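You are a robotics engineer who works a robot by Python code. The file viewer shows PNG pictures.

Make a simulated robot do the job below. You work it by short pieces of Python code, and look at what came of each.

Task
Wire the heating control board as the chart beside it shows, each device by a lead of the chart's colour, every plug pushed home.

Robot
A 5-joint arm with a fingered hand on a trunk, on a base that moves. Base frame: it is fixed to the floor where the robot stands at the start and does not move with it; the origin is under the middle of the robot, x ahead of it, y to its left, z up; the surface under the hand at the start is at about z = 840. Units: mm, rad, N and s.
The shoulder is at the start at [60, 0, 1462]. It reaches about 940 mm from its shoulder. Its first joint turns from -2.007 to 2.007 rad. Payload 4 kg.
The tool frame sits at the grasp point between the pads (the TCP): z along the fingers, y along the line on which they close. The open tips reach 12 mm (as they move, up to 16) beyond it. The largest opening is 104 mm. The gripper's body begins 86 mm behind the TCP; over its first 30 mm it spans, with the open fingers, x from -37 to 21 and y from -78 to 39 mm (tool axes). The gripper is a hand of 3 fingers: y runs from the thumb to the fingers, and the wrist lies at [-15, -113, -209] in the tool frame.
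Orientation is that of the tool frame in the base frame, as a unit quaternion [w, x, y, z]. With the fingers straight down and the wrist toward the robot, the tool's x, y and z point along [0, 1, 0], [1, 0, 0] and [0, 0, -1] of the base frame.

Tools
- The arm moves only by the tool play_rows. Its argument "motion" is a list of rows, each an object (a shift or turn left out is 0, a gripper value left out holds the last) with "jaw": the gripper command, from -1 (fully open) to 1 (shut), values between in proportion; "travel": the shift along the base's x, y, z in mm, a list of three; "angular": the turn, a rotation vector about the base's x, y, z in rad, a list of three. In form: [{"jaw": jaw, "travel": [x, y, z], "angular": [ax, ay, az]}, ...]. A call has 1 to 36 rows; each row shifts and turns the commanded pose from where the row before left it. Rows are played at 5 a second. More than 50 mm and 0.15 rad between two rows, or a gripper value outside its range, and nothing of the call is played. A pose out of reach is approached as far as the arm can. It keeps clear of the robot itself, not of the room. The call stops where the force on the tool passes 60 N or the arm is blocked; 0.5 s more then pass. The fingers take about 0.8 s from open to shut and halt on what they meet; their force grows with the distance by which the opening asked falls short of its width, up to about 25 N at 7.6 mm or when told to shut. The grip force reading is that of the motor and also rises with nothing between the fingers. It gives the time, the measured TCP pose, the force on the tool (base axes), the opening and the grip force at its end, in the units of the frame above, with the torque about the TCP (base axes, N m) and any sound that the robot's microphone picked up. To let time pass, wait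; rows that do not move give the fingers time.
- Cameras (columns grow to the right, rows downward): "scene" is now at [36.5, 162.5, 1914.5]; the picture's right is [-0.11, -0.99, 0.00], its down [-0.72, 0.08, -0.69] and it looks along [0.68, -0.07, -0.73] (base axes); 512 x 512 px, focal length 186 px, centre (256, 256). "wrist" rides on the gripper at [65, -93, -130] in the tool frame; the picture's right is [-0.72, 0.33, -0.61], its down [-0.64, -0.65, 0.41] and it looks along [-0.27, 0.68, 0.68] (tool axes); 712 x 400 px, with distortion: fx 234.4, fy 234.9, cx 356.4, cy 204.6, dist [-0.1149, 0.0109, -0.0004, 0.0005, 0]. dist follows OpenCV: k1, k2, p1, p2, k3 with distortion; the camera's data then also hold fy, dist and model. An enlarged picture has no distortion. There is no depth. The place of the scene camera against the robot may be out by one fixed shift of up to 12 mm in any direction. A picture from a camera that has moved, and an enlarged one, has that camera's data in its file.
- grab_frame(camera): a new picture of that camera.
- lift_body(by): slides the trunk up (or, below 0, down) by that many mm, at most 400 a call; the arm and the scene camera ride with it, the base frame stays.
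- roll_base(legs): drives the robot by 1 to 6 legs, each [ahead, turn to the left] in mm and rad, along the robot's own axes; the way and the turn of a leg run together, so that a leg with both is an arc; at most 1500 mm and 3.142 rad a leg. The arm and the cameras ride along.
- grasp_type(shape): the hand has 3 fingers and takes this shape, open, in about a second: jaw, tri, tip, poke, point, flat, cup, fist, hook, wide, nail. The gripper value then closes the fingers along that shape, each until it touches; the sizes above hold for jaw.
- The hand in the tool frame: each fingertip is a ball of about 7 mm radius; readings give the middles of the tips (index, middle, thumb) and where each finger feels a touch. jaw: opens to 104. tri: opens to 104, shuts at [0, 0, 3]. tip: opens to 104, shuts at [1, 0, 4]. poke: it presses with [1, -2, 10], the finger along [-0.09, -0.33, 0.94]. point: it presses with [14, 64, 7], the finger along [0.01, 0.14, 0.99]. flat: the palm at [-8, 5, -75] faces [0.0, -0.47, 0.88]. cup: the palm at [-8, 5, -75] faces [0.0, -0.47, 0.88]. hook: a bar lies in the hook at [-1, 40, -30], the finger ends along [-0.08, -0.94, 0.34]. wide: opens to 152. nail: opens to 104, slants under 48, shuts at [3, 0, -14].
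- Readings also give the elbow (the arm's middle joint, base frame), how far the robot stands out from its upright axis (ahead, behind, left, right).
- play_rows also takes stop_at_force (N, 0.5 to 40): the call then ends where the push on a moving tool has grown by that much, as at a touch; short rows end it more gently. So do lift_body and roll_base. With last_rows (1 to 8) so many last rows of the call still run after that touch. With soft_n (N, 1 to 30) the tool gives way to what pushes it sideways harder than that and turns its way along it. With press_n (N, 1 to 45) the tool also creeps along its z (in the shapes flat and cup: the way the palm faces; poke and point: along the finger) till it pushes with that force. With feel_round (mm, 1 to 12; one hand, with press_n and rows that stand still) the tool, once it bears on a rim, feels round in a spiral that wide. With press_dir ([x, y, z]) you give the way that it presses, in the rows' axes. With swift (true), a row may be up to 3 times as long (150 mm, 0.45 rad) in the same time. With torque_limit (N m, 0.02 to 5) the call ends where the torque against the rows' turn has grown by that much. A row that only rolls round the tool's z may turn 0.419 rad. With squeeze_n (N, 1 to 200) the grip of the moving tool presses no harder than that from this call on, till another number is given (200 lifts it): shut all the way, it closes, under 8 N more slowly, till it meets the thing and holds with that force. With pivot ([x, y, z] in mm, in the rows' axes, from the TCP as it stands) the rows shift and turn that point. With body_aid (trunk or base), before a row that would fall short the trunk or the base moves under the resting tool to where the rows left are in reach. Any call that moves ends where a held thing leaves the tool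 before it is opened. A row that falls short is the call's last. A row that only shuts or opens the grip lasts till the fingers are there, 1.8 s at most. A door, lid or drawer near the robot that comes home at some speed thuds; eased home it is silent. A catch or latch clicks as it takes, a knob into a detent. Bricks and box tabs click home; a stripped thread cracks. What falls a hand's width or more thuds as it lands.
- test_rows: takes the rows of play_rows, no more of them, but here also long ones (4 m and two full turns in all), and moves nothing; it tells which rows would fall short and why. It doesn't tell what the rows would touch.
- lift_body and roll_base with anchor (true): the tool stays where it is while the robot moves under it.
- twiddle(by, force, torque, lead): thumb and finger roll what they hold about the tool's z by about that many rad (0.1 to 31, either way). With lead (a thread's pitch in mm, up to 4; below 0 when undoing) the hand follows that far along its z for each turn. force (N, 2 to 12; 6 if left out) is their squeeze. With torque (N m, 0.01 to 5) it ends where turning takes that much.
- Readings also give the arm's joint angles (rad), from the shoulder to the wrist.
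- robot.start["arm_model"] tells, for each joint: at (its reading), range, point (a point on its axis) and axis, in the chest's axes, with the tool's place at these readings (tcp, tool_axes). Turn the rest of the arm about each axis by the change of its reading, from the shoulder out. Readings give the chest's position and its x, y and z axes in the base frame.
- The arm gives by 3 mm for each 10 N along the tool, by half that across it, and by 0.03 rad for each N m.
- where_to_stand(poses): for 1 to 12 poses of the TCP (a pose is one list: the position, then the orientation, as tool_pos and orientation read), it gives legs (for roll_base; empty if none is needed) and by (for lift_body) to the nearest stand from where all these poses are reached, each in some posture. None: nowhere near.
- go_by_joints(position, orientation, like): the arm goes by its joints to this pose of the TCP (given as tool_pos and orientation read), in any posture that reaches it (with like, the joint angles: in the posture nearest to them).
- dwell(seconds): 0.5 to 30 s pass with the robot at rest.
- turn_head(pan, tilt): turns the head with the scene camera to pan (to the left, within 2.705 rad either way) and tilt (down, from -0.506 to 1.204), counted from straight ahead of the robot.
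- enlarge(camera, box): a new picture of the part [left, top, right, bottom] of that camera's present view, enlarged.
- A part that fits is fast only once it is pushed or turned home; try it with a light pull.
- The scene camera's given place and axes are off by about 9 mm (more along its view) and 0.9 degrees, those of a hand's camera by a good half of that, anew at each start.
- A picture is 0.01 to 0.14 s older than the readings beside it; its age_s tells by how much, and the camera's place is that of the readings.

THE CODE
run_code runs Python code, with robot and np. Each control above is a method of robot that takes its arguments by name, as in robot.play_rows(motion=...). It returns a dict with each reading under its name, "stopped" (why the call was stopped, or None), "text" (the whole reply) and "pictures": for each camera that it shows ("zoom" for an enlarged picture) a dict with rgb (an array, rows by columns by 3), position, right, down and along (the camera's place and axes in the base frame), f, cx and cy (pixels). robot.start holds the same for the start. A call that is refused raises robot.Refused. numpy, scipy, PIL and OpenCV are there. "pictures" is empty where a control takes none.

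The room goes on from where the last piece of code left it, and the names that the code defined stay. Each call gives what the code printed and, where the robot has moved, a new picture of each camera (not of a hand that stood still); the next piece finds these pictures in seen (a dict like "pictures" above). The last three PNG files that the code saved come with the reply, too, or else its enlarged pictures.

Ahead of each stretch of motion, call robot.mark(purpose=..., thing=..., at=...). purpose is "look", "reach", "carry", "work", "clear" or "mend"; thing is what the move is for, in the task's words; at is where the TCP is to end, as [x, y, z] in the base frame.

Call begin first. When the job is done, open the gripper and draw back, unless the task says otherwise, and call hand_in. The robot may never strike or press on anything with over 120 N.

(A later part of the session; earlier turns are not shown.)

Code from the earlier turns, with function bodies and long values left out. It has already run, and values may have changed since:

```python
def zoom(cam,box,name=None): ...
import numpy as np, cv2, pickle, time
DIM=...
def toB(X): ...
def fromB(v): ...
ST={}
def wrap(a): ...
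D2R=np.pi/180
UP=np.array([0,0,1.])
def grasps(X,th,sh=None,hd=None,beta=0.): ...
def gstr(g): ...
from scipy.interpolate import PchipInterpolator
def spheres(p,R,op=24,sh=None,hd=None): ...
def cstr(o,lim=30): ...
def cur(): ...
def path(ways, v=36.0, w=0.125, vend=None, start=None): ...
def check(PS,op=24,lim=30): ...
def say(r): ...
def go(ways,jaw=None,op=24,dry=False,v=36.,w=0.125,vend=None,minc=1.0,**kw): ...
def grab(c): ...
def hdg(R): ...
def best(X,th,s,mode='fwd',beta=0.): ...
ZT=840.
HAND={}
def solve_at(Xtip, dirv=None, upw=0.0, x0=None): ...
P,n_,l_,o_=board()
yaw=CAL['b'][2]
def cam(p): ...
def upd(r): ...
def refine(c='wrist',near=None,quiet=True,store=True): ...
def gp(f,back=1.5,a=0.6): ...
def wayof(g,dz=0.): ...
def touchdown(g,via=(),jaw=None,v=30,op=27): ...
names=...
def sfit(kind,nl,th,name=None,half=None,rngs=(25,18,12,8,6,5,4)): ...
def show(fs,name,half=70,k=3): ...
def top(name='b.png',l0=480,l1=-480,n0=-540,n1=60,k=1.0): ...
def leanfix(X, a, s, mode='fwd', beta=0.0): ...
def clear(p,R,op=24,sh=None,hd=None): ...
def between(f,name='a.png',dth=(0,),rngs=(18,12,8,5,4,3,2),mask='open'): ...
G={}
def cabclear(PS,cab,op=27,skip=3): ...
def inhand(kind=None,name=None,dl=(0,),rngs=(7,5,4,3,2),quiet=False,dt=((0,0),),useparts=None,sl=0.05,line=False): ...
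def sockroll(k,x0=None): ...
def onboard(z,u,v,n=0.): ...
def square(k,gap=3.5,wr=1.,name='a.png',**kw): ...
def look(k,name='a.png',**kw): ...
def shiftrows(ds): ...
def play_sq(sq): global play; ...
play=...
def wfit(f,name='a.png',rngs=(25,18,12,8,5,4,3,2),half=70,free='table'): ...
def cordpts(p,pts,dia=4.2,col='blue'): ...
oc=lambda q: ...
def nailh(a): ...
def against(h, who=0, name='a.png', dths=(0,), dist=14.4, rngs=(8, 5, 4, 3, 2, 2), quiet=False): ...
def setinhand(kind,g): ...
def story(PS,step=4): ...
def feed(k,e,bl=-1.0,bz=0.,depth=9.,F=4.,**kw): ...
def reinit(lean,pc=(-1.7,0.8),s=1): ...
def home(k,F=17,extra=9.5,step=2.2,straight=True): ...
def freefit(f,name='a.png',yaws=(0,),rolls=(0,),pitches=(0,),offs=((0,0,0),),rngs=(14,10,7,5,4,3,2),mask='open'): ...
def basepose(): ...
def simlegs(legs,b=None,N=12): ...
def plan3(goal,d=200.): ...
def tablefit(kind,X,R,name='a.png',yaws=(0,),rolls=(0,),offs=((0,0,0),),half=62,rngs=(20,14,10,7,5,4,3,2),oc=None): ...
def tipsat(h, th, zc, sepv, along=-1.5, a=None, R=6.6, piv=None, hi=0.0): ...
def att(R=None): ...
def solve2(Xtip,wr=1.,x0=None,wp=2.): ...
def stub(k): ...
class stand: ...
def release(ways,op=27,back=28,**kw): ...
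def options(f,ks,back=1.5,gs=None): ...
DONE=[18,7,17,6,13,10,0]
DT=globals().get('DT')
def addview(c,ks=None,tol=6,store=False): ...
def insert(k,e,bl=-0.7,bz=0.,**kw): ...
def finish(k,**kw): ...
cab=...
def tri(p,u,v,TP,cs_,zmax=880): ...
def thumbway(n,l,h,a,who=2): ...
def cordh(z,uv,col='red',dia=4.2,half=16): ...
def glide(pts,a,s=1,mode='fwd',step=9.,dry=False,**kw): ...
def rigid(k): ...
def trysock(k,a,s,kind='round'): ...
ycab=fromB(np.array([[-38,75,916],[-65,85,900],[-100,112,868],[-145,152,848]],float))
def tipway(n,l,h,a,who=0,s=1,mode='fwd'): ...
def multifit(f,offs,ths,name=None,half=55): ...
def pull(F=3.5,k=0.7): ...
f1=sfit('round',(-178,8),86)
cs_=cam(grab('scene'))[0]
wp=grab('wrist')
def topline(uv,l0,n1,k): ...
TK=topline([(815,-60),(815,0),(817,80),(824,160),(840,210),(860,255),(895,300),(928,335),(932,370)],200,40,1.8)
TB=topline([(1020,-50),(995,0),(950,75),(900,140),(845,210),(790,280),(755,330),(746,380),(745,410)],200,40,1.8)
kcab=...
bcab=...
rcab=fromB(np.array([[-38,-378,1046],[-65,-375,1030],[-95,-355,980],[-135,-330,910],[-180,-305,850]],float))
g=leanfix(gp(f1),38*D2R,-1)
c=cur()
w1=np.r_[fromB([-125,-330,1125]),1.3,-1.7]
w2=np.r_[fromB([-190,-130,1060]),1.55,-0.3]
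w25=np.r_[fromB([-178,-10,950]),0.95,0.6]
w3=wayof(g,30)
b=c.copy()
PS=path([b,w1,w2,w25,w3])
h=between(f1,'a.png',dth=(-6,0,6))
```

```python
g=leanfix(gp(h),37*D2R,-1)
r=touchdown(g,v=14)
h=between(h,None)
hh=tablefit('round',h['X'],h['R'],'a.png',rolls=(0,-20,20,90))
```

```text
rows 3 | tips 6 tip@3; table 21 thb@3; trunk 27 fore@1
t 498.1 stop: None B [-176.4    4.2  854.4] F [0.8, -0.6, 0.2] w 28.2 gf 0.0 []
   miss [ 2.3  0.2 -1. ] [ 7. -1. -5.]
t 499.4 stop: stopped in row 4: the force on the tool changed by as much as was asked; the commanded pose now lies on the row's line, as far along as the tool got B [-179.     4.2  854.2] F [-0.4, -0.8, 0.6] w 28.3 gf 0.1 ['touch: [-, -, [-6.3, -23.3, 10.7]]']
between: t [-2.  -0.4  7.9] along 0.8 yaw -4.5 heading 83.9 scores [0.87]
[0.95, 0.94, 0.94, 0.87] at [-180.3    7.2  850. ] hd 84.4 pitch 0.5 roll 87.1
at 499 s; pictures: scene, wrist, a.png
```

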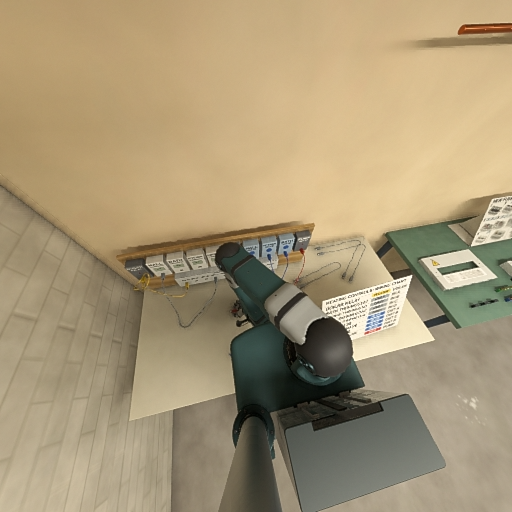

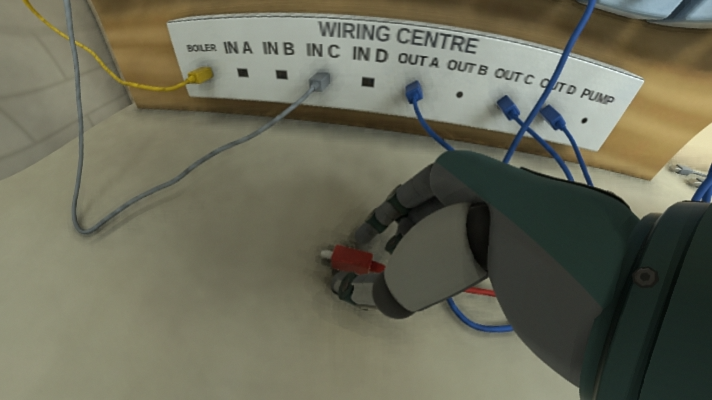

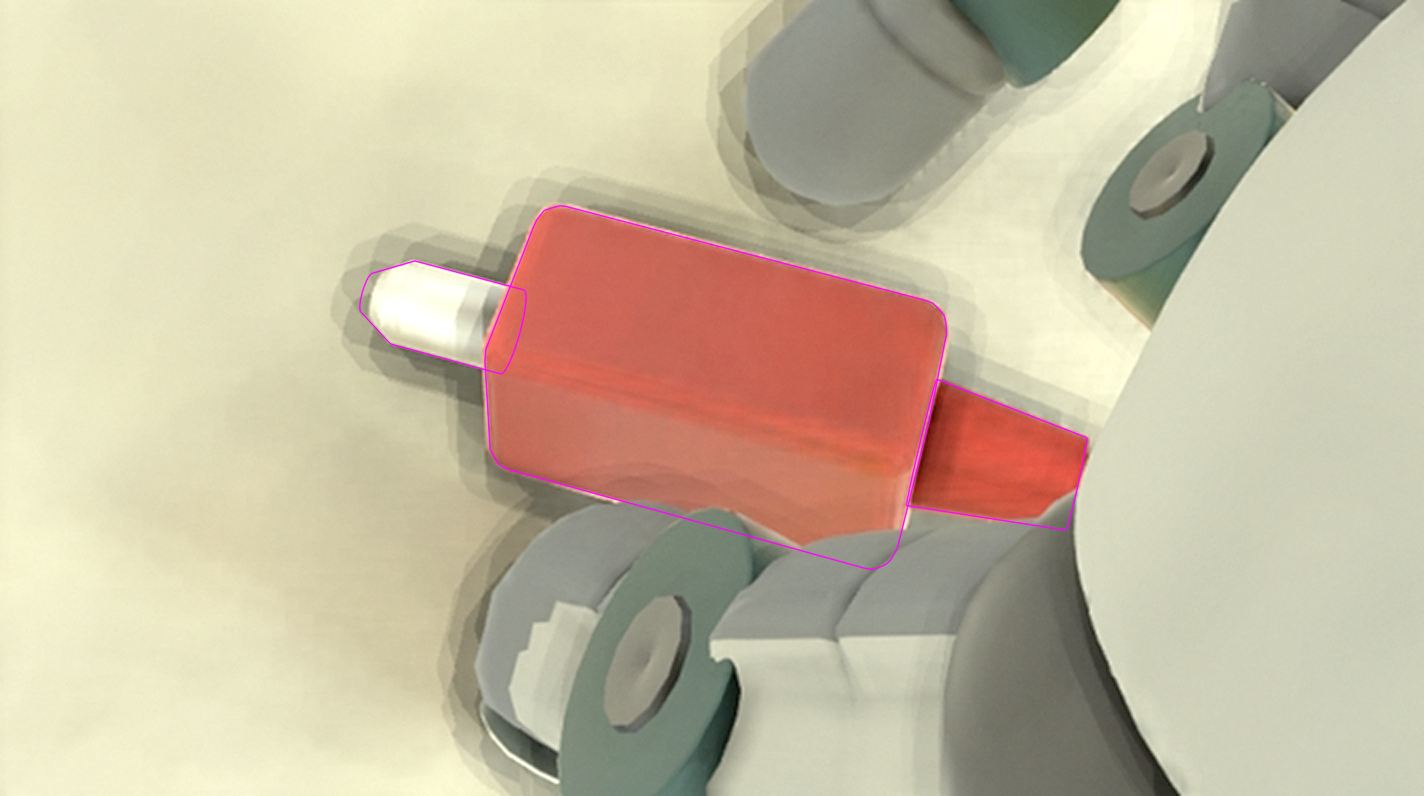

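```python
DIM['round'].update(W=12.7,H=14.7)
r=play([{'jaw':1.0},{},{}],squeeze_n=200)
HAND['kind']='round';reinit(37,pc=(-0.5,1.),s=-1);inhand(name='a.png',dt=DT,dl=(-6,0,6));print(ST['r']['fingertips'])
x,R=solve_at(P[19]-n_*7+UP*1.5);print(np.round(x[3:],2),cstr(clear(x[:3],R,14)))
c=cur()
W=[c+[0,0,70,0.15,0.05],np.r_[fromB([-190,-110,1000]),1.45,1.35],np.r_[fromB([-115,-160,985]),1.3,1.6],np.r_[fromB([-68,-205,950]),x[3]+0.04,x[4]],x+np.r_[-n_*14+UP*3,0,0],x]
PS=go(W,op=14,dry=True,v=30);story(PS,3)
def trace(PS,cb,op=14,lim=12):
    t=np.linspace(0,len(cb)-1,80);Cb=np.array([np.interp(t,range(len(cb)),cb[:,j]) for j in range(3)]).T
    for i,(p_,R_) in enumerate(PS):
        C,rr,nm,q,m=spheres(p_,R_,op);d=np.linalg.norm(C[:,None]-Cb[None],axis=2)-rr[:,None];j,k=np.unravel_index(np.argmin(d),d.shape)
        if d[j,k]<lim: print('   ',i,np.round(toB(p_)),nm[j],round(d[j,k]),'cord pt',np.round(toB(Cb[k])),'in tool',np.round((Cb[k]-p_)@R_))
for nm_,cb in (('hall',cab),('kitchen',kcab),('bath',bcab),('outd',stub(18))): print(nm_);trace(PS,cb)
```

```text
t 501.1 stop: None B [-178.9    4.1  854. ] F [0.5, 0.3, -0.4] w 9.2 gf 11.3 ['mean force: [0.02, 0.06, 0.15]', 'touch: [[0.5, 5.0, 4.2], -, [1.6, -9.1, 3.0]]']
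inhand t [-0.1 -1.1  4.7] pinch at [0.  1.7] lean 38.0 yaw -7.1 roll -2.4 off line 1.8 2.6 sep 23.7 scores [0.95, 0.63, 0.88, 0.95, 0.95, 0.95, 0.62, 0.83, 0.95, 0.95, 0.95, 0.62, 0.95, 0.95, 0.95]
[[1.8, 10.4, 4.0], [-8.5, -4.4, -53.4], [0.1, -13.2, 2.6]]
[1.14 1.94] dev 29 cam; wc 22 tip
rows 22 | dev 29 cam@22; wc 22 tip@22; tips 17 tip@1; joint 5 [-0.11  0.82  2.51 -0.33  1.41]@12; trunk 20 wrist@2
[-178.    4.  854.] hd 86 pitch -1 roll -2
[-178.    4.  918.] hd 85 pitch -3 roll 5
[-182.  -29.  966.] hd 75 pitch -9 roll 21
[-187.  -76.  991.] hd 62 pitch -16 roll 34
[-182. -123.  999.] hd 44 pitch -18 roll 38
[-112. -163.  984.] hd 24 pitch -10 roll 36
[ -77. -196.  959.] hd 5 pitch -4 roll 40
[ -43. -228.  921.] hd -0 pitch 0 roll 40
hall
    0 [-178.    4.  854.] mid 2 cord pt [-162.  -65.  889.] in tool [-30.  29. -67.]
    1 [-178.    4.  867.] mid 8 cord pt [-156.  -69.  899.] in tool [-35.  35. -67.]
kitchen
    15 [-112. -163.  984.] idx 12 cord pt [ -92. -223.  986.] in tool [ 24.  49. -32.]
    16 [ -99. -174.  977.] idx 2 cord pt [ -95. -224.  982.] in tool [ 15.  38. -31.]
    17 [ -89. -184.  969.] idx 0 cord pt [ -99. -228.  972.] in tool [  5.  33. -31.]
    18 [ -77. -196.  959.] mid -3 cord pt [-101. -230.  967.] in tool [ -4.  22. -36.]
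    19 [ -63. -211.  943.] mid -6 cord pt [ -99. -228.  972.] in tool [-11.  -3. -47.]
    20 [ -55. -224.  929.] thb -1 cord pt [ -83. -219.  999.] in tool [  2. -46. -60.]
    21 [ -43. -228.  921.] thb -11 cord pt [ -83. -219.  999.] in tool [ -6. -53. -69.]
    22 [ -34. -228.  920.] thb -12 cord pt [ -80. -218. 1003.] in tool [ -9. -57. -77.]
bath
    17 [ -89. -184.  969.] idx 8 cord pt [-112. -253.  973.] in tool [  1.  52. -52.]
    18 [ -77. -196.  959.] idx -8 cord pt [-104. -261.  984.] in tool [ 12.  34. -66.]
    19 [ -63. -211.  943.] mid -4 cord pt [-117. -250.  968.] in tool [-17.  18. -66.]
    20 [ -55. -224.  929.] palm -6 cord pt [-106. -259.  982.] in tool [ -3.  -2. -81.]
    21 [ -43. -228.  921.] palm -15 cord pt [-102. -263.  987.] in tool [ -4. -11. -94.]
    22 [ -34. -228.  920.] palm -21 cord pt [ -98. -266.  992.] in tool [  -4.  -12. -103.]
outd
at 501 s; pictures: scene, wrist, a.png
```

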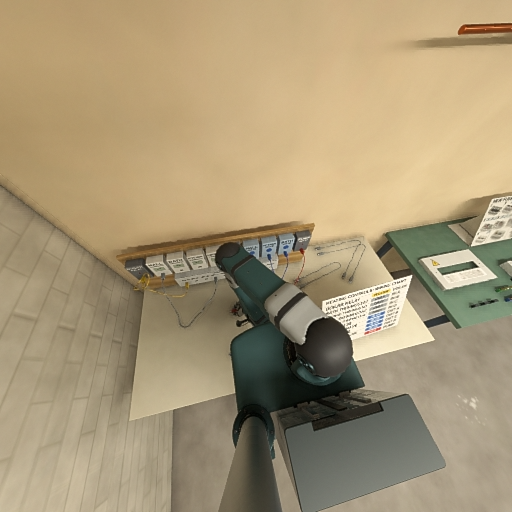

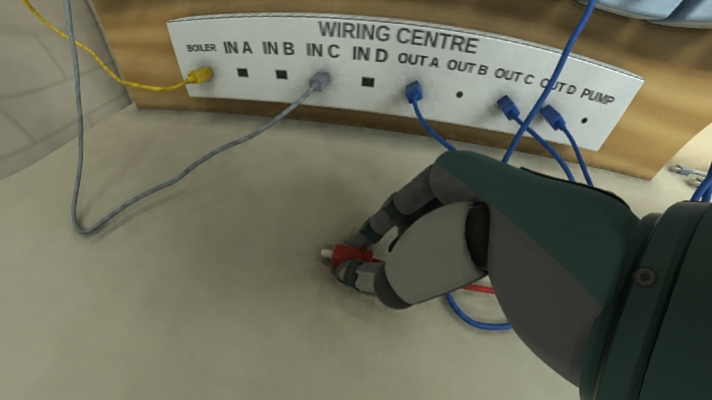

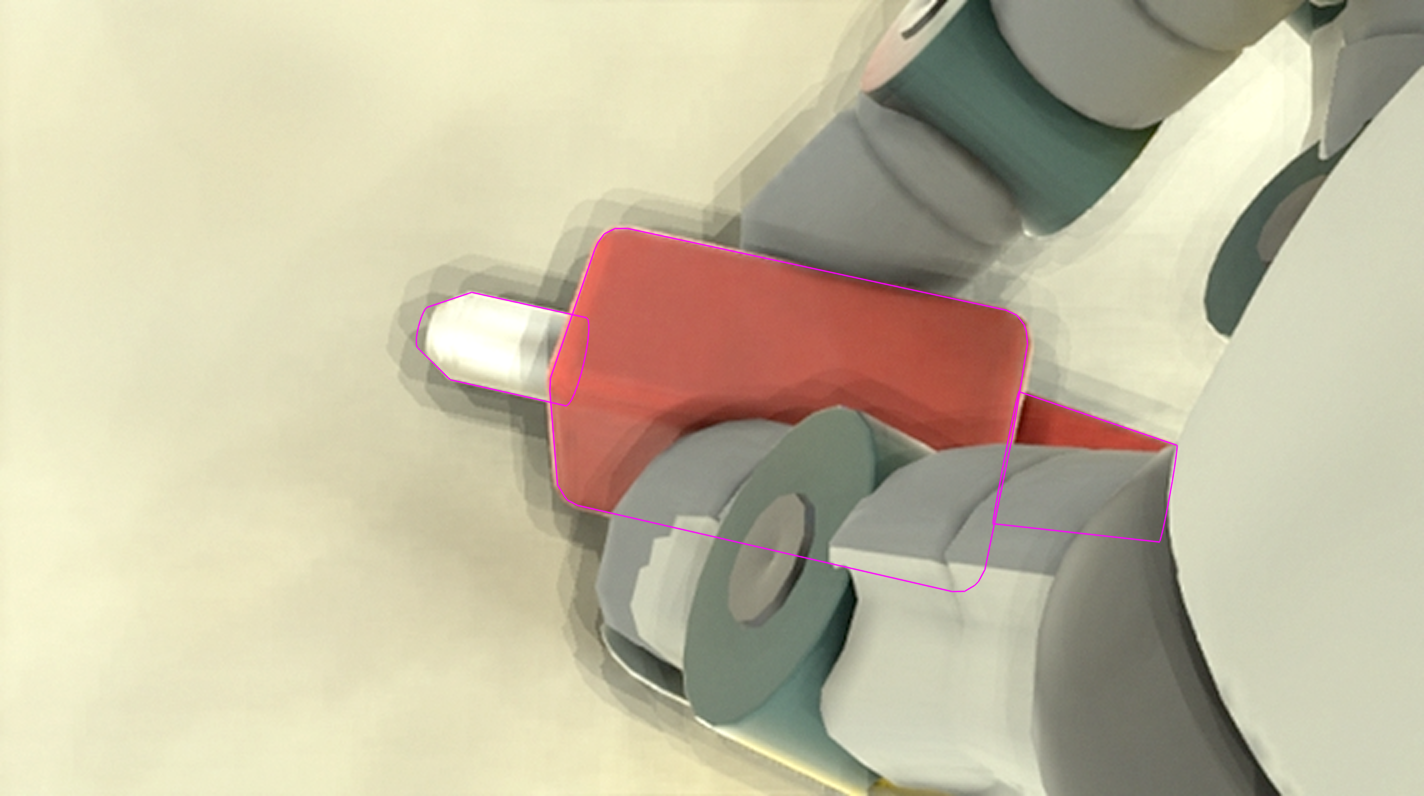

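```python
robot.mark(purpose='carry',thing='red plug to PUMP',at=[float(v) for v in x[:3]])
r=go(W,op=14,v=28,vend=3)
ST['wf']=grab('wrist');e=look(19,dt=DT,dl=(-4,0,4))
refine('scene');im=top('b.png',l0=200,l1=-440,n0=-400,n1=40,k=1.4)
```

```text
rows 23 | dev 29 cam@23; wc 22 tip@23; tips 16 tip@1; joint 5 [-0.12  0.82  2.52 -0.33  1.4 ]@12; trunk 20 wrist@2
t 506.2 stop: None B [ -33.8 -226.7  919.2] F [0.6, 0.0, 0.8] w 8.0 gf 10.7 ['touch: [[0.4, 6.4, 3.9], -, [0.3, -8.0, 2.8]]']
   miss [ 0.3  0.7 -0.9] [-0. -1. -3.]
wrist no sockets
inhand t [-0.1 -0.9  4.5] pinch at [0.  1.1] lean 37.1 yaw -5.3 roll -2.0 off line 4.3 2.9 sep 22.1 scores [0.8, 0.46, 0.78, 0.8, 0.8, 0.8, 0.74, 0.78, 0.8, 0.8, 0.8, 0.66, 0.78, 0.8, 0.8]
tip-socket n,l,z [-6.77 -0.41  0.31] | yaw,pitch,roll [-2.1 -0.5 40. ]
scene refined by [2, 3, 4, 5, 11, 12, 14, 16, 19] [-0.2  0.1  0. ] [0. 0. 0.] res 0.05
at 506 s; pictures: scene, wrist, a.png, b.png
```

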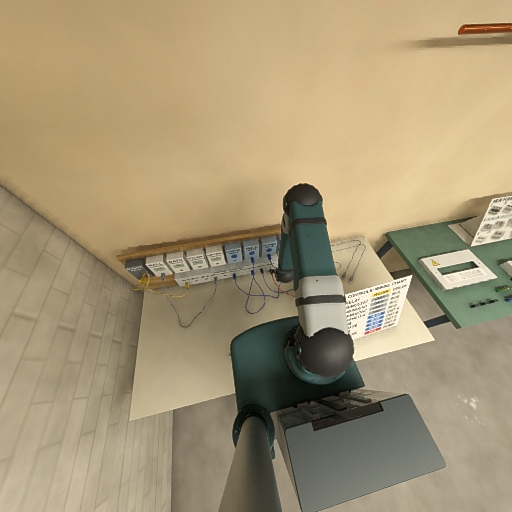

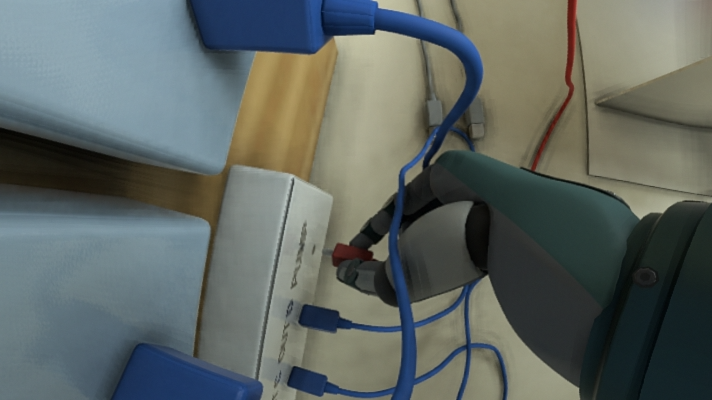

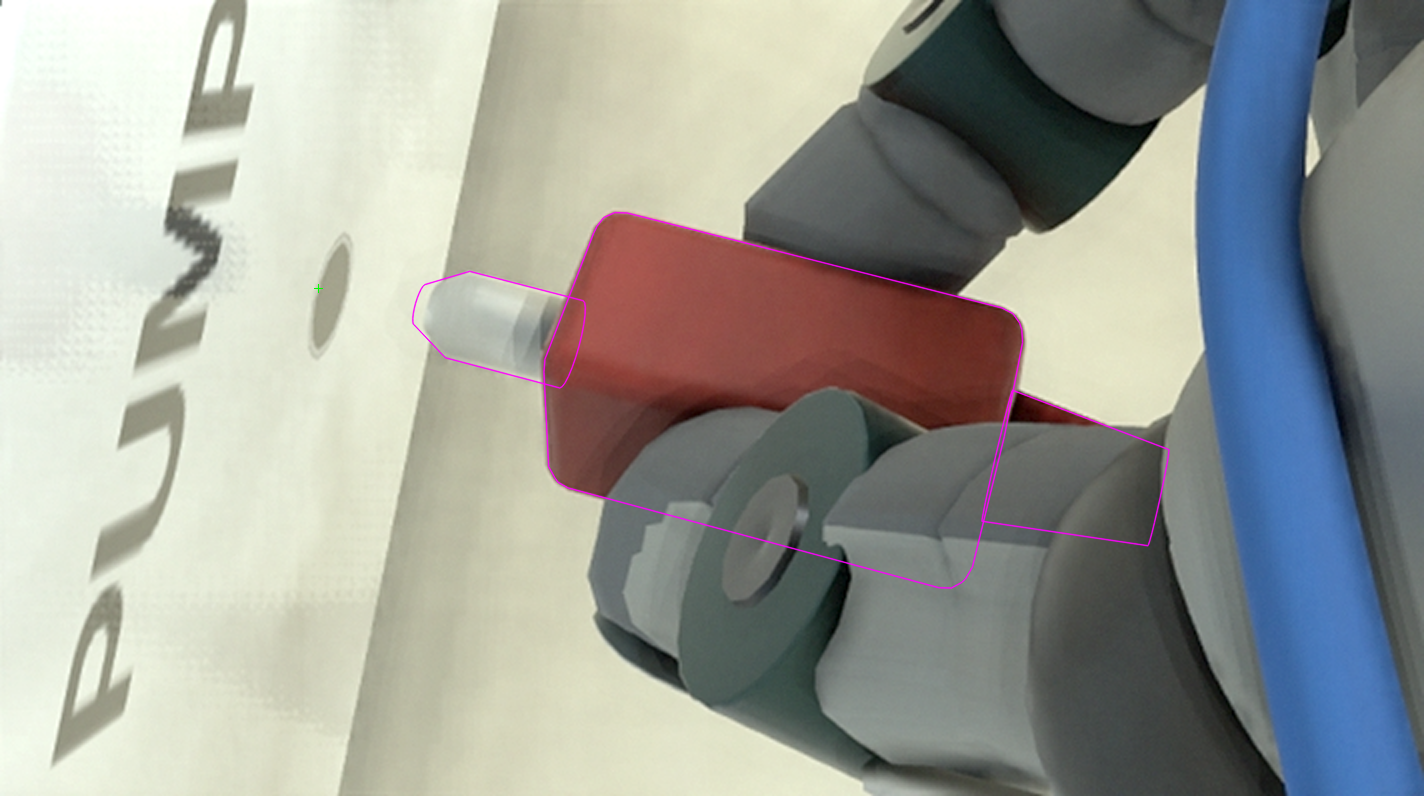

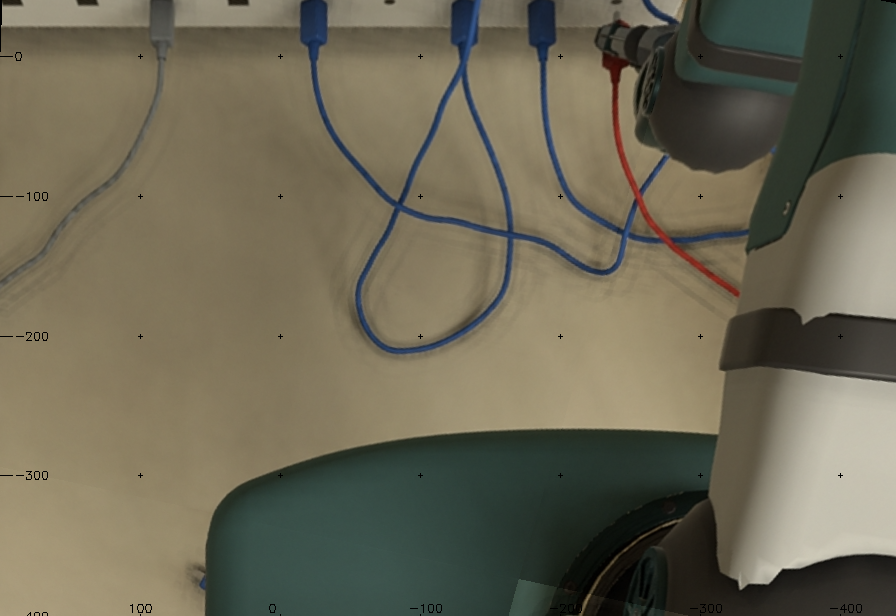

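```python
r=feed(19,e,0.5,1.8,depth=5.5);e=look(19,dt=DT)
```

```text
t 507.5 stop: None B [ -24.2 -227.4  919.9] F [-3.8, -0.5, -0.1] w 8.1 gf 21.8 ['touch: [[0.5, 5.6, 4.0], -, [-0.1, -7.2, 3.5]]']
wrist no sockets
inhand t [-0.5 -0.8  3.7] pinch at [0.9 0.7] lean 38.8 yaw -4.8 roll -2.7 off line 3.8 3.6 sep 22.1 scores [0.84, 0.44, 0.83, 0.84, 0.84]
tip-socket n,l,z [ 2.09 -0.2   1.59] | yaw,pitch,roll [-0.8 -2.3 39.4]
at 507 s; pictures: scene, wrist, a.png
```

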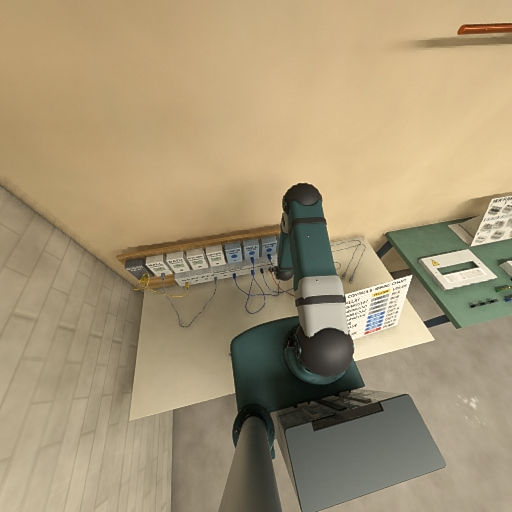

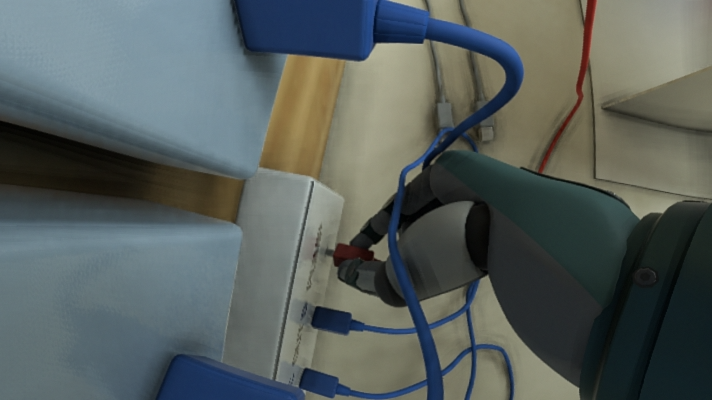

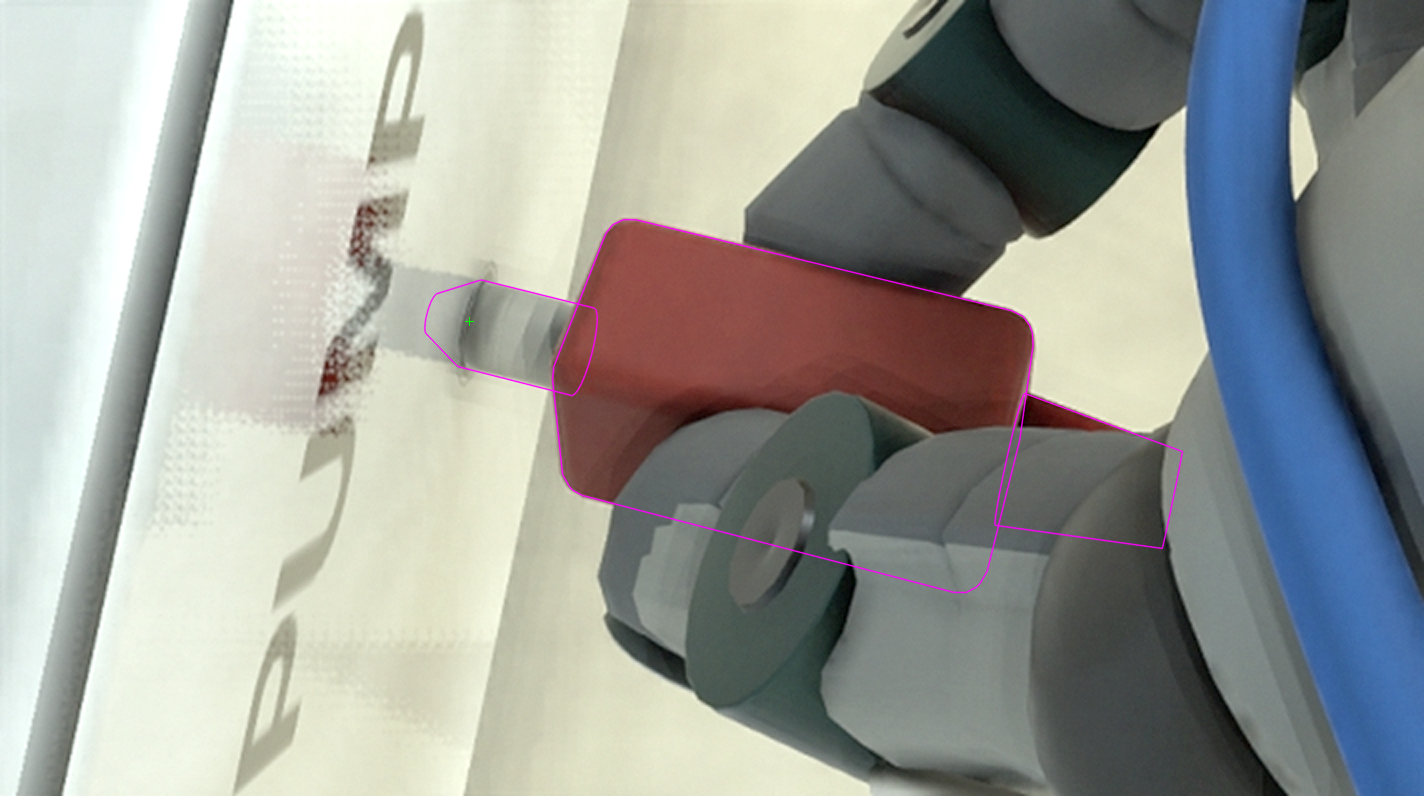

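```python
print(np.round(toB(cam(ST['wf'])[0])))
e=finish(19,dt=DT)
```

```text
[ -37. -254. 1086.]
t 509.1 stop: None B [ -14.6 -227.9  919.2] F [-11.2, -3.7, -1.6] w 5.6 gf 24.9 ['touch: [[1.0, 7.0, 4.1], -, [-2.1, -6.0, 2.8]]', 'heard: snap']
wrist no sockets
inhand t [-2.4  1.   4.3] pinch at [0.3 2.2] lean 36.3 yaw -12.1 roll -4.4 off line -1.6 1.2 sep 22.3 scores [0.57, 0.55, 0.65, 0.41, 0.75]
tip-socket n,l,z [10.01 -0.23  1.16] | yaw,pitch,roll [ 2.9  4.3 37.3]
t 510.0 stop: None B [ -17.1 -229.4  920.1] F [2.5, -0.6, -2.6] w 5.0 gf 25.1 ['mean force: [1.87, -0.94, -1.92]', 'touch: [[1.1, 7.3, 4.6], -, [-0.2, -5.6, 3.3]]']
wrist no sockets
inhand t [ 0.2 -1.   3.9] pinch at [-0.5  0.9] lean 27.9 yaw -16.2 roll -0.4 off line 10.0 1.6 sep 22.1 scores [0.53, 0.69, 0.57, 0.6, 0.36]
tip-socket n,l,z [ 8.77 -1.26  7.61] | yaw,pitch,roll [ 0.7 13.4 39.5]
SNAPPED
at 510 s; pictures: scene, wrist, a.png
```

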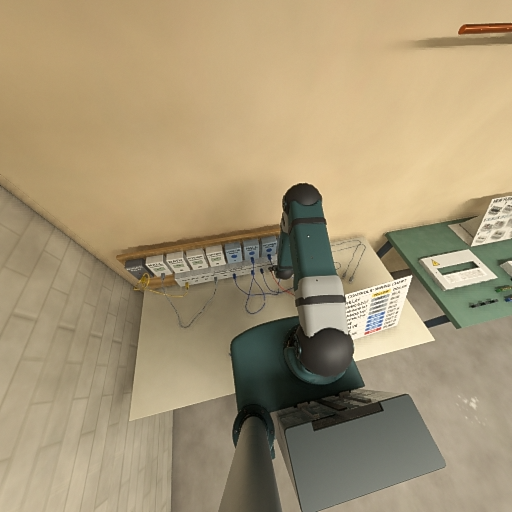

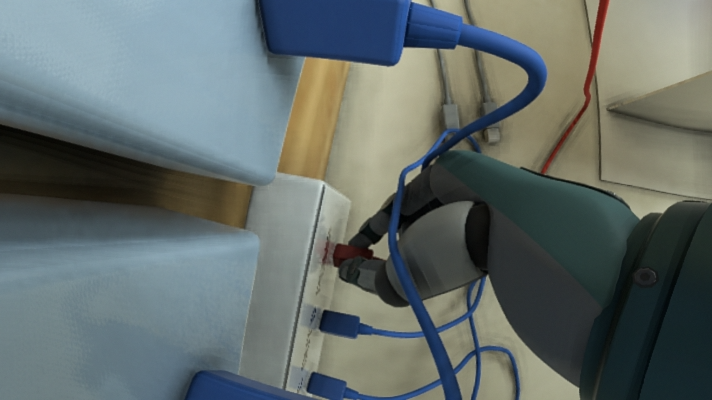

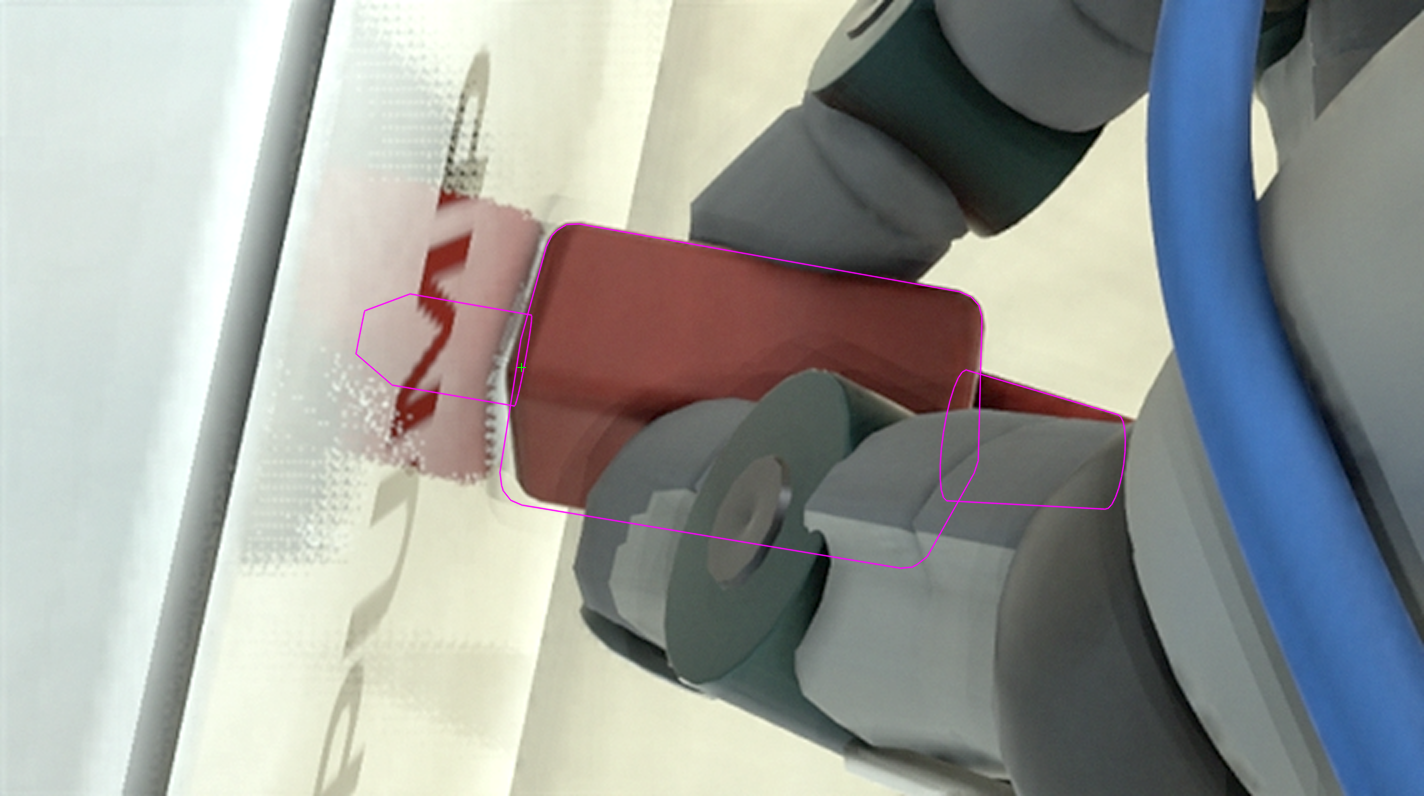

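```python
DONE.append(19);DIM['round'].update(W=14.7,H=12.7)
c=cur()
w1=np.r_[fromB([-75,-200,962]),c[3]+0.06,c[4]-0.05];w2=np.r_[fromB([-120,-160,995]),1.32,1.65];w3=np.r_[fromB([-190,-115,1020]),1.52,1.4]
robot.mark(purpose='clear',thing='let go of the red plug in PUMP',at=[float(v) for v in w3[:3]])
r=release([w1,w2,w3],op=24,back=20,v=24)
refine('scene');im=top('b.png',l0=100,l1=-920,n0=-420,n1=140,k=1.35)
```

```text
rows 13 | dev 17 cam@1; wc 10 tip@1; joint 5 [-0.14  0.73  2.52 -0.15  1.4 ]@13
t 513.9 stop: None B [-192.4 -114.3 1020. ] F [0.9, 0.0, 0.5] w 24.3 gf 0.1 []
   miss [-2.2  1.3  0.2]
scene refined by [2, 3, 4, 5, 11, 12, 14, 16] [-0.2  0.  -0. ] [0.1 0.  0.1] res 0.05
at 514 s; pictures: scene, wrist, b.png
```

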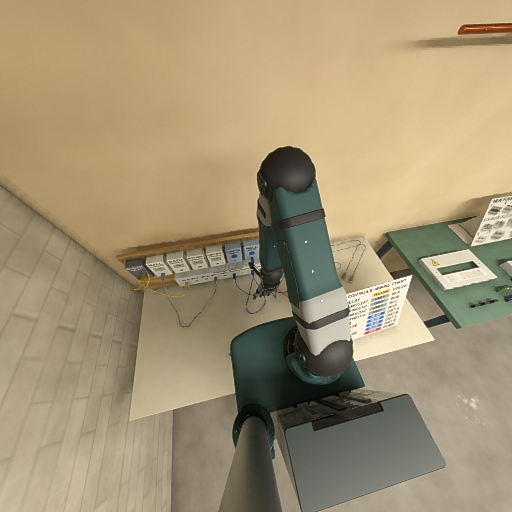

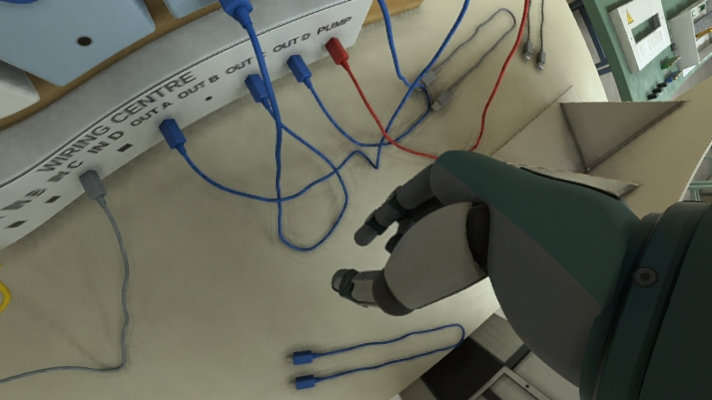

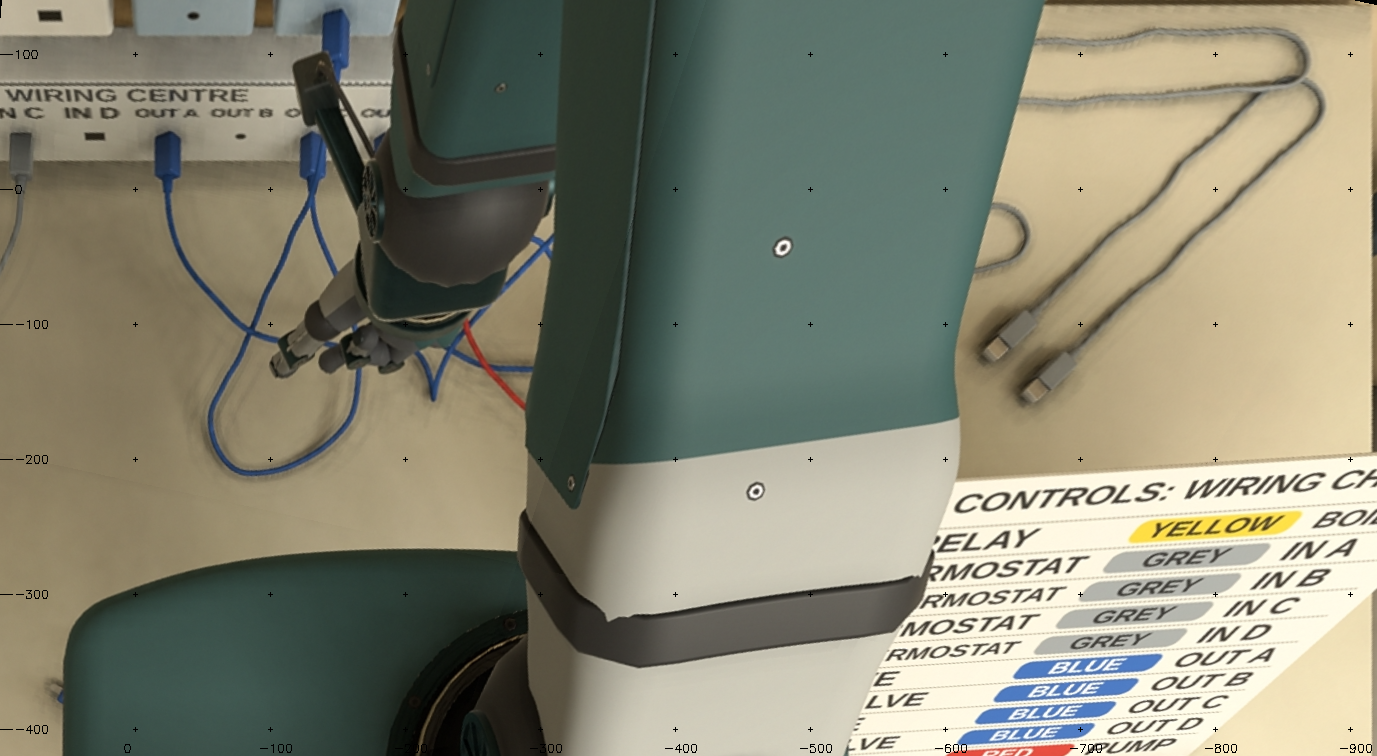

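```python
refine('wrist')
z=zoom('wrist',[340,0,590,160],'a.png')
print(np.round(toB(cam(z)[0])))
```

```text
wrist refined by [5, 11, 12, 14, 16] [-0.2 -0.3  0.1] [-0.9 -0.2  1.6] res 0.11
[-134.  -99. 1177.]
at 514 s; pictures: a.png
```

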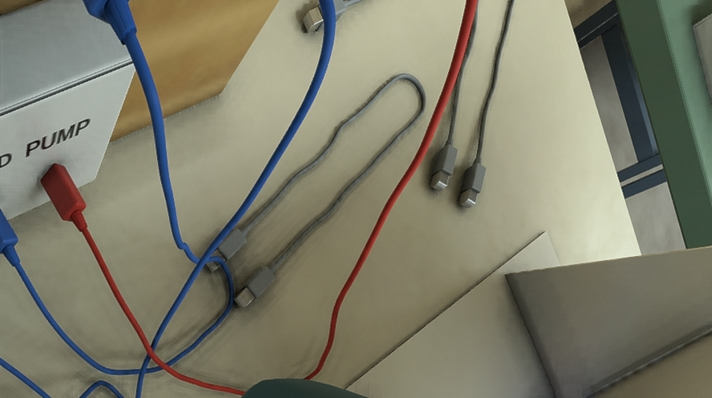

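```python
print(basepose())
for lsh in (-365,-385,-400):
    with stand(-458,lsh,1381): print(lsh,[(names[k],round(best(P[k]-n_*16,yaw,1)['a']/D2R)) for k in (2,11,12,4,3,14)])
legs=plan3(np.array([-519.,-388.,0.]),210.);print(np.round(legs,2))
S_=simlegs(legs);print(np.round(S_[::max(1,len(S_)//14)],2))
print('mast margin',min(-542+42*np.cos(t)-128*abs(np.sin(t))-n for n,l,t in S_))
```

```text
[-519.74 -189.2    -0.01]
-365 [('BATH THERMOSTAT', 33), ('IN A', 36), ('IN B', 40), ('LOUNGE THERMOSTAT', 49), ('KITCHEN THERMOSTAT', 39), ('IN D', 51)]
-385 [('BATH THERMOSTAT', 32), ('IN A', 34), ('IN B', 38), ('LOUNGE THERMOSTAT', 46), ('KITCHEN THERMOSTAT', 38), ('IN D', 48)]
-400 [('BATH THERMOSTAT', 31), ('IN A', 33), ('IN B', 37), ('LOUNGE THERMOSTAT', 44), ('KITCHEN THERMOSTAT', 37), ('IN D', 46)]
[[-210.      1.04]
 [   0.     -2.07]
 [ 211.82    1.04]]
[[-537.22 -189.82    0.08]
 [-571.71 -195.57    0.25]
 [-604.7  -207.18    0.43]
 [-635.19 -224.3     0.6 ]
 [-662.27 -246.42    0.77]
 [-685.14 -272.87    0.94]
 [-694.77 -287.48    0.86]
 [-694.77 -287.48    0.51]
 [-694.77 -287.48    0.17]
 [-694.77 -287.48   -0.18]
 [-694.77 -287.48   -0.52]
 [-694.77 -287.48   -0.87]
 [-685.17 -302.3    -0.95]
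 [-662.31 -329.16   -0.78]
 [-635.17 -351.68   -0.61]
 [-604.55 -369.19   -0.43]
 [-571.38 -381.16   -0.26]
 [-536.63 -387.24   -0.09]]
mast margin 19.000000000000853
at 514 s; pictures: none, as the robot has not moved
```

```python
with stand(-458,-387,1381):
    for k_ in ('g2b','g3b','g3a','g4a'):
        f=G[k_];print(k_,[(gstr(g),np.round([g['phi'],g['rho']],2).tolist(),cstr(clear(g['p'],g['R'],27),15)) for g in grasps(gp(f),hdg(f['R']))])
w=np.r_[fromB([-150,-265,1195]),1.35,0.3]
PS=go([np.r_[fromB([-180,-170,1130]),1.5,0.95],w],dry=True);print([cabclear(PS,q) for q in (cab,kcab,bcab,rcab)])
```

```text
g2b [('(L rev a=9 m=0.12)', [2.23, 2.89], 'board -14 wrist; dev -49 wrist; tips 3 tip; joint 12 [-0.02  1.4   1.52  0.88  2.89]'), ('(R fwd a=-10 m=0.39)', [0.9, -0.29], 'tips 3 tip')]
g3b [('(L rev a=21 m=-0.61)', [2.3, 2.57], 'wall -52 wrist; tips 3 tip; joint -61 [0.37 1.91 0.21 1.75 2.57]'), ('(R fwd a=-20 m=0.97)', [0.85, -0.53], 'tips 3 tip')]
g3a [('(L rev a=19 m=-0.92)', [2.28, 2.63], 'wall -53 fore; tips 3 tip; joint -92 [0.34 1.88 0.21 1.76 2.63]'), ('(R fwd a=-18 m=1.12)', [0.86, -0.49], 'wall -2 idx; tips 3 tip')]
g4a []
rows 11 | joint -1 [0.02 0.35 2.57 0.15 1.05]@4
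[(np.float64(103.6), 'tip', 3), (np.float64(111.3), 'idx', 3), (np.float64(133.6), 'idx', 3), (np.float64(188.7), 'idx', 11)]
at 514 s; pictures: none, as the robot has not moved
```

```python
w=np.r_[fromB([-130,-265,1195]),1.35,0.2]
robot.mark(purpose='reach',thing='near plug of the second grey lead, from a stand further right',at=[float(v) for v in fromB([-130,-463,1195])])
r=go([np.r_[fromB([-160,-170,1120]),1.55,0.9],w],op=24)
legs=plan3(np.array([-519.,-388.,0.]),240.);print(np.round(legs,2))
r=upd(robot.roll_base(legs=legs));say(r);print(basepose(),np.round(toB(ST['sh']),1))
refine('scene');refine('wrist');im=top('b.png',l0=100,l1=-920,n0=-420,n1=140,k=1.35)
```

```text
rows 11 | joint 5 [-0.12  0.67  2.52 -0.08  1.35]@1
t 516.5 stop: None B [-129.2 -264.4 1193.9] F [0.5, 0.5, 0.4] w 24.3 gf 0.0 []
   miss [ 0.6  0.5 -0.4] [ 1. -0.  5.]
[[-240.      0.89]
 [   0.     -1.77]
 [ 241.73    0.89]]
t 525.8 stop: None B [-127.1 -462.8 1195.3] F [-0.1, -0.1, -0.5] w 24.3 gf 0.0 []
[-515.97 -388.69   -0.  ] [-457.4 -389.  1382.3]
scene refined by [2, 3, 4, 5, 11, 12, 14, 16] [-0.3  0.2  0.5] [0.  0.1 0.1] res 0.07
wrist refined by [14, 16] [-0.3  0.6 -0.2] [-0.7  1.2  1.3] res 0.04
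at 526 s; pictures: scene, wrist, b.png
```

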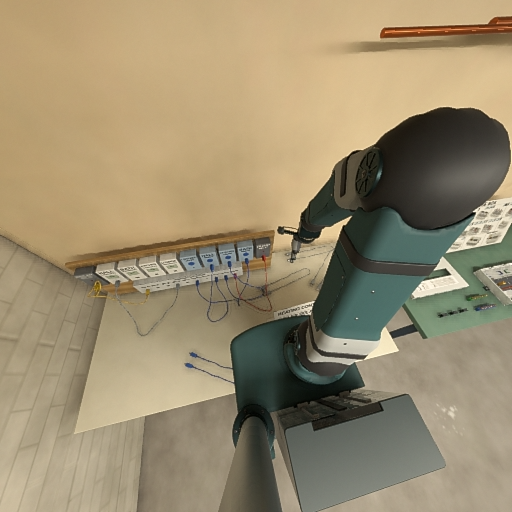

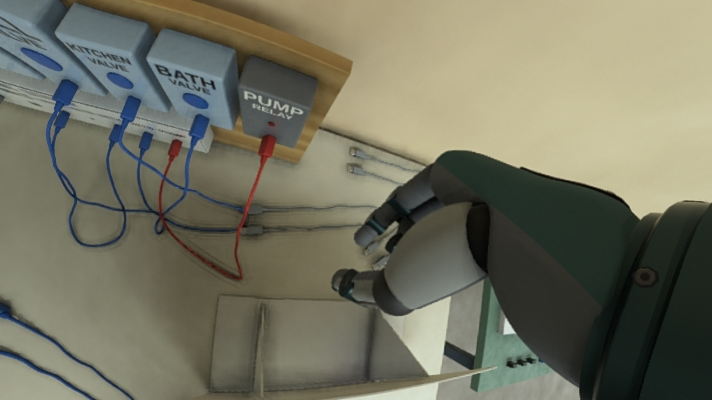

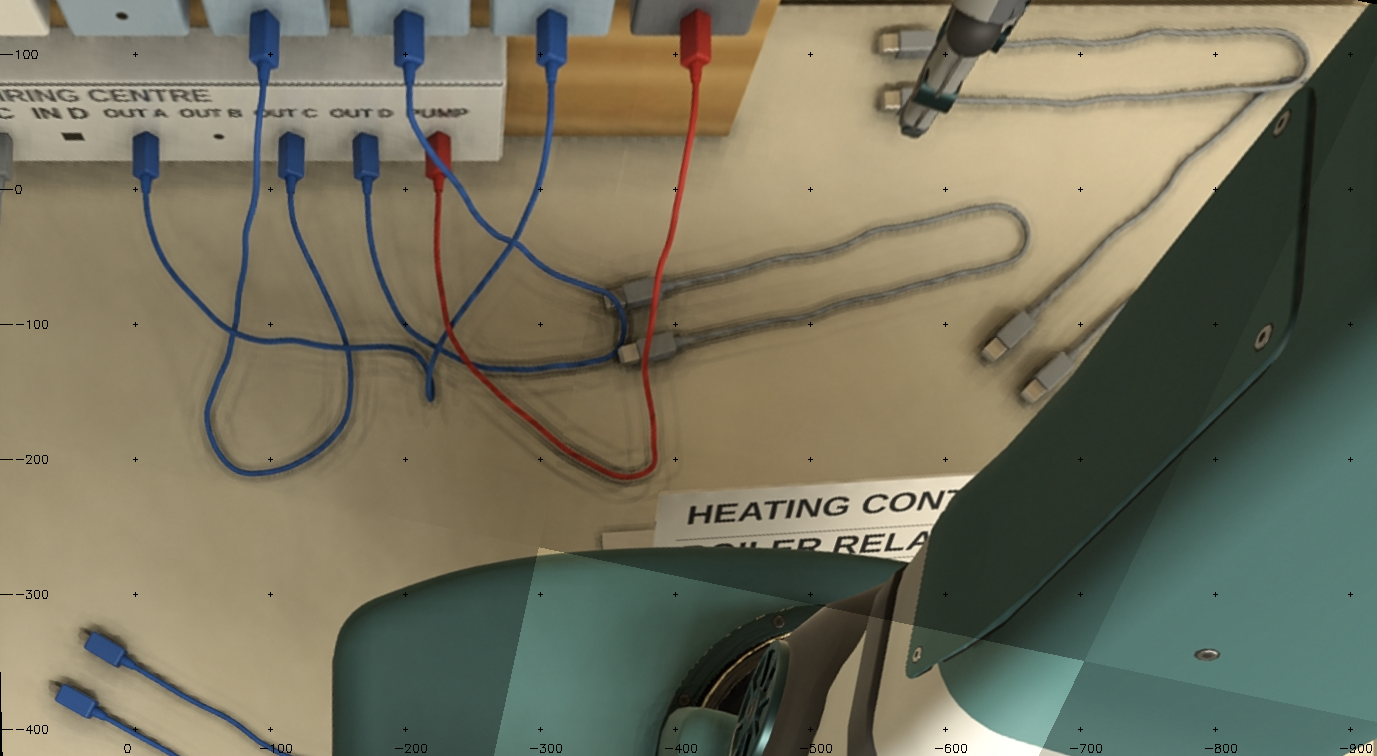

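```python
cs_=cam(grab('scene'))[0];wp=grab('wrist')
TR=topline([(697,70),(690,130),(678,200),(660,270),(648,340),(648,390),(654,450),(645,474)],100,140,1.35)
o=[tri(wp,u,v,TR,cs_,1060) for u,v in [(262,165),(253,190),(244,215),(238,240),(238,262)]];print([(round(b[0],1),np.round(toB(b[1])).astype(int).tolist()) for b in o])
rcab=np.array([P[9]-n_*38]+[b[1] for b in o]+[fromB([-210,-380,843])])
fs=[sfit('rect',(-118,-384),103),sfit('rect',(-104,-648),133),sfit('rect',(-137,-675),133)];show(fs,'a.png');f=fs[0]
g=best(gp(f),hdg(f['R']),-1);print(gstr(g),cstr(clear(g['p'],g['R'],24),60))
W=[np.r_[fromB([-112,-468,1040]),1.1,-0.1],np.r_[fromB([-116,-455,905]),g['phi'],g['rho']],wayof(g,24)]
PS=go(W,dry=True,v=30);trace(PS,rcab,24);print(cabclear(PS,rigid(9)))
```

```text
[(np.float64(0.1), [-40, -378, 1047]), (np.float64(0.0), [-72, -375, 1040]), (np.float64(0.1), [-104, -370, 1022]), (np.float64(0.0), [-139, -365, 955]), (np.float64(0.1), [-177, -370, 911])]
rect [-118.1 -384.6] heading 102.5 good 0.82
rect [-106.1 -650. ] heading 132.6 good 0.94
rect [-136.7 -679.3] heading 132.4 good 0.88
(R fwd a=-10 m=0.39) chart 26 wrist; tips 3 tip; table 21 idx; joint 39 [ 0.    1.41  2.17 -1.1  -0.28]
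rows 15 | chart 10 wrist@11; tips 27 tip@15; joint 10 [ 0.26  0.55  2.47 -0.3  -0.04]@5
    13 [-118. -410.  882.] palm 6 cord pt [-121. -368.  989.] in tool [  24.    3. -113.]
    14 [-118. -395.  879.] palm -7 cord pt [-121. -368.  989.] in tool [   9.    2. -113.]
    15 [-118. -385.  878.] palm -13 cord pt [-124. -367.  984.] in tool [   1.   -2. -107.]
(np.float64(67.8), 'palm', 13)
at 526 s; pictures: a.png
```

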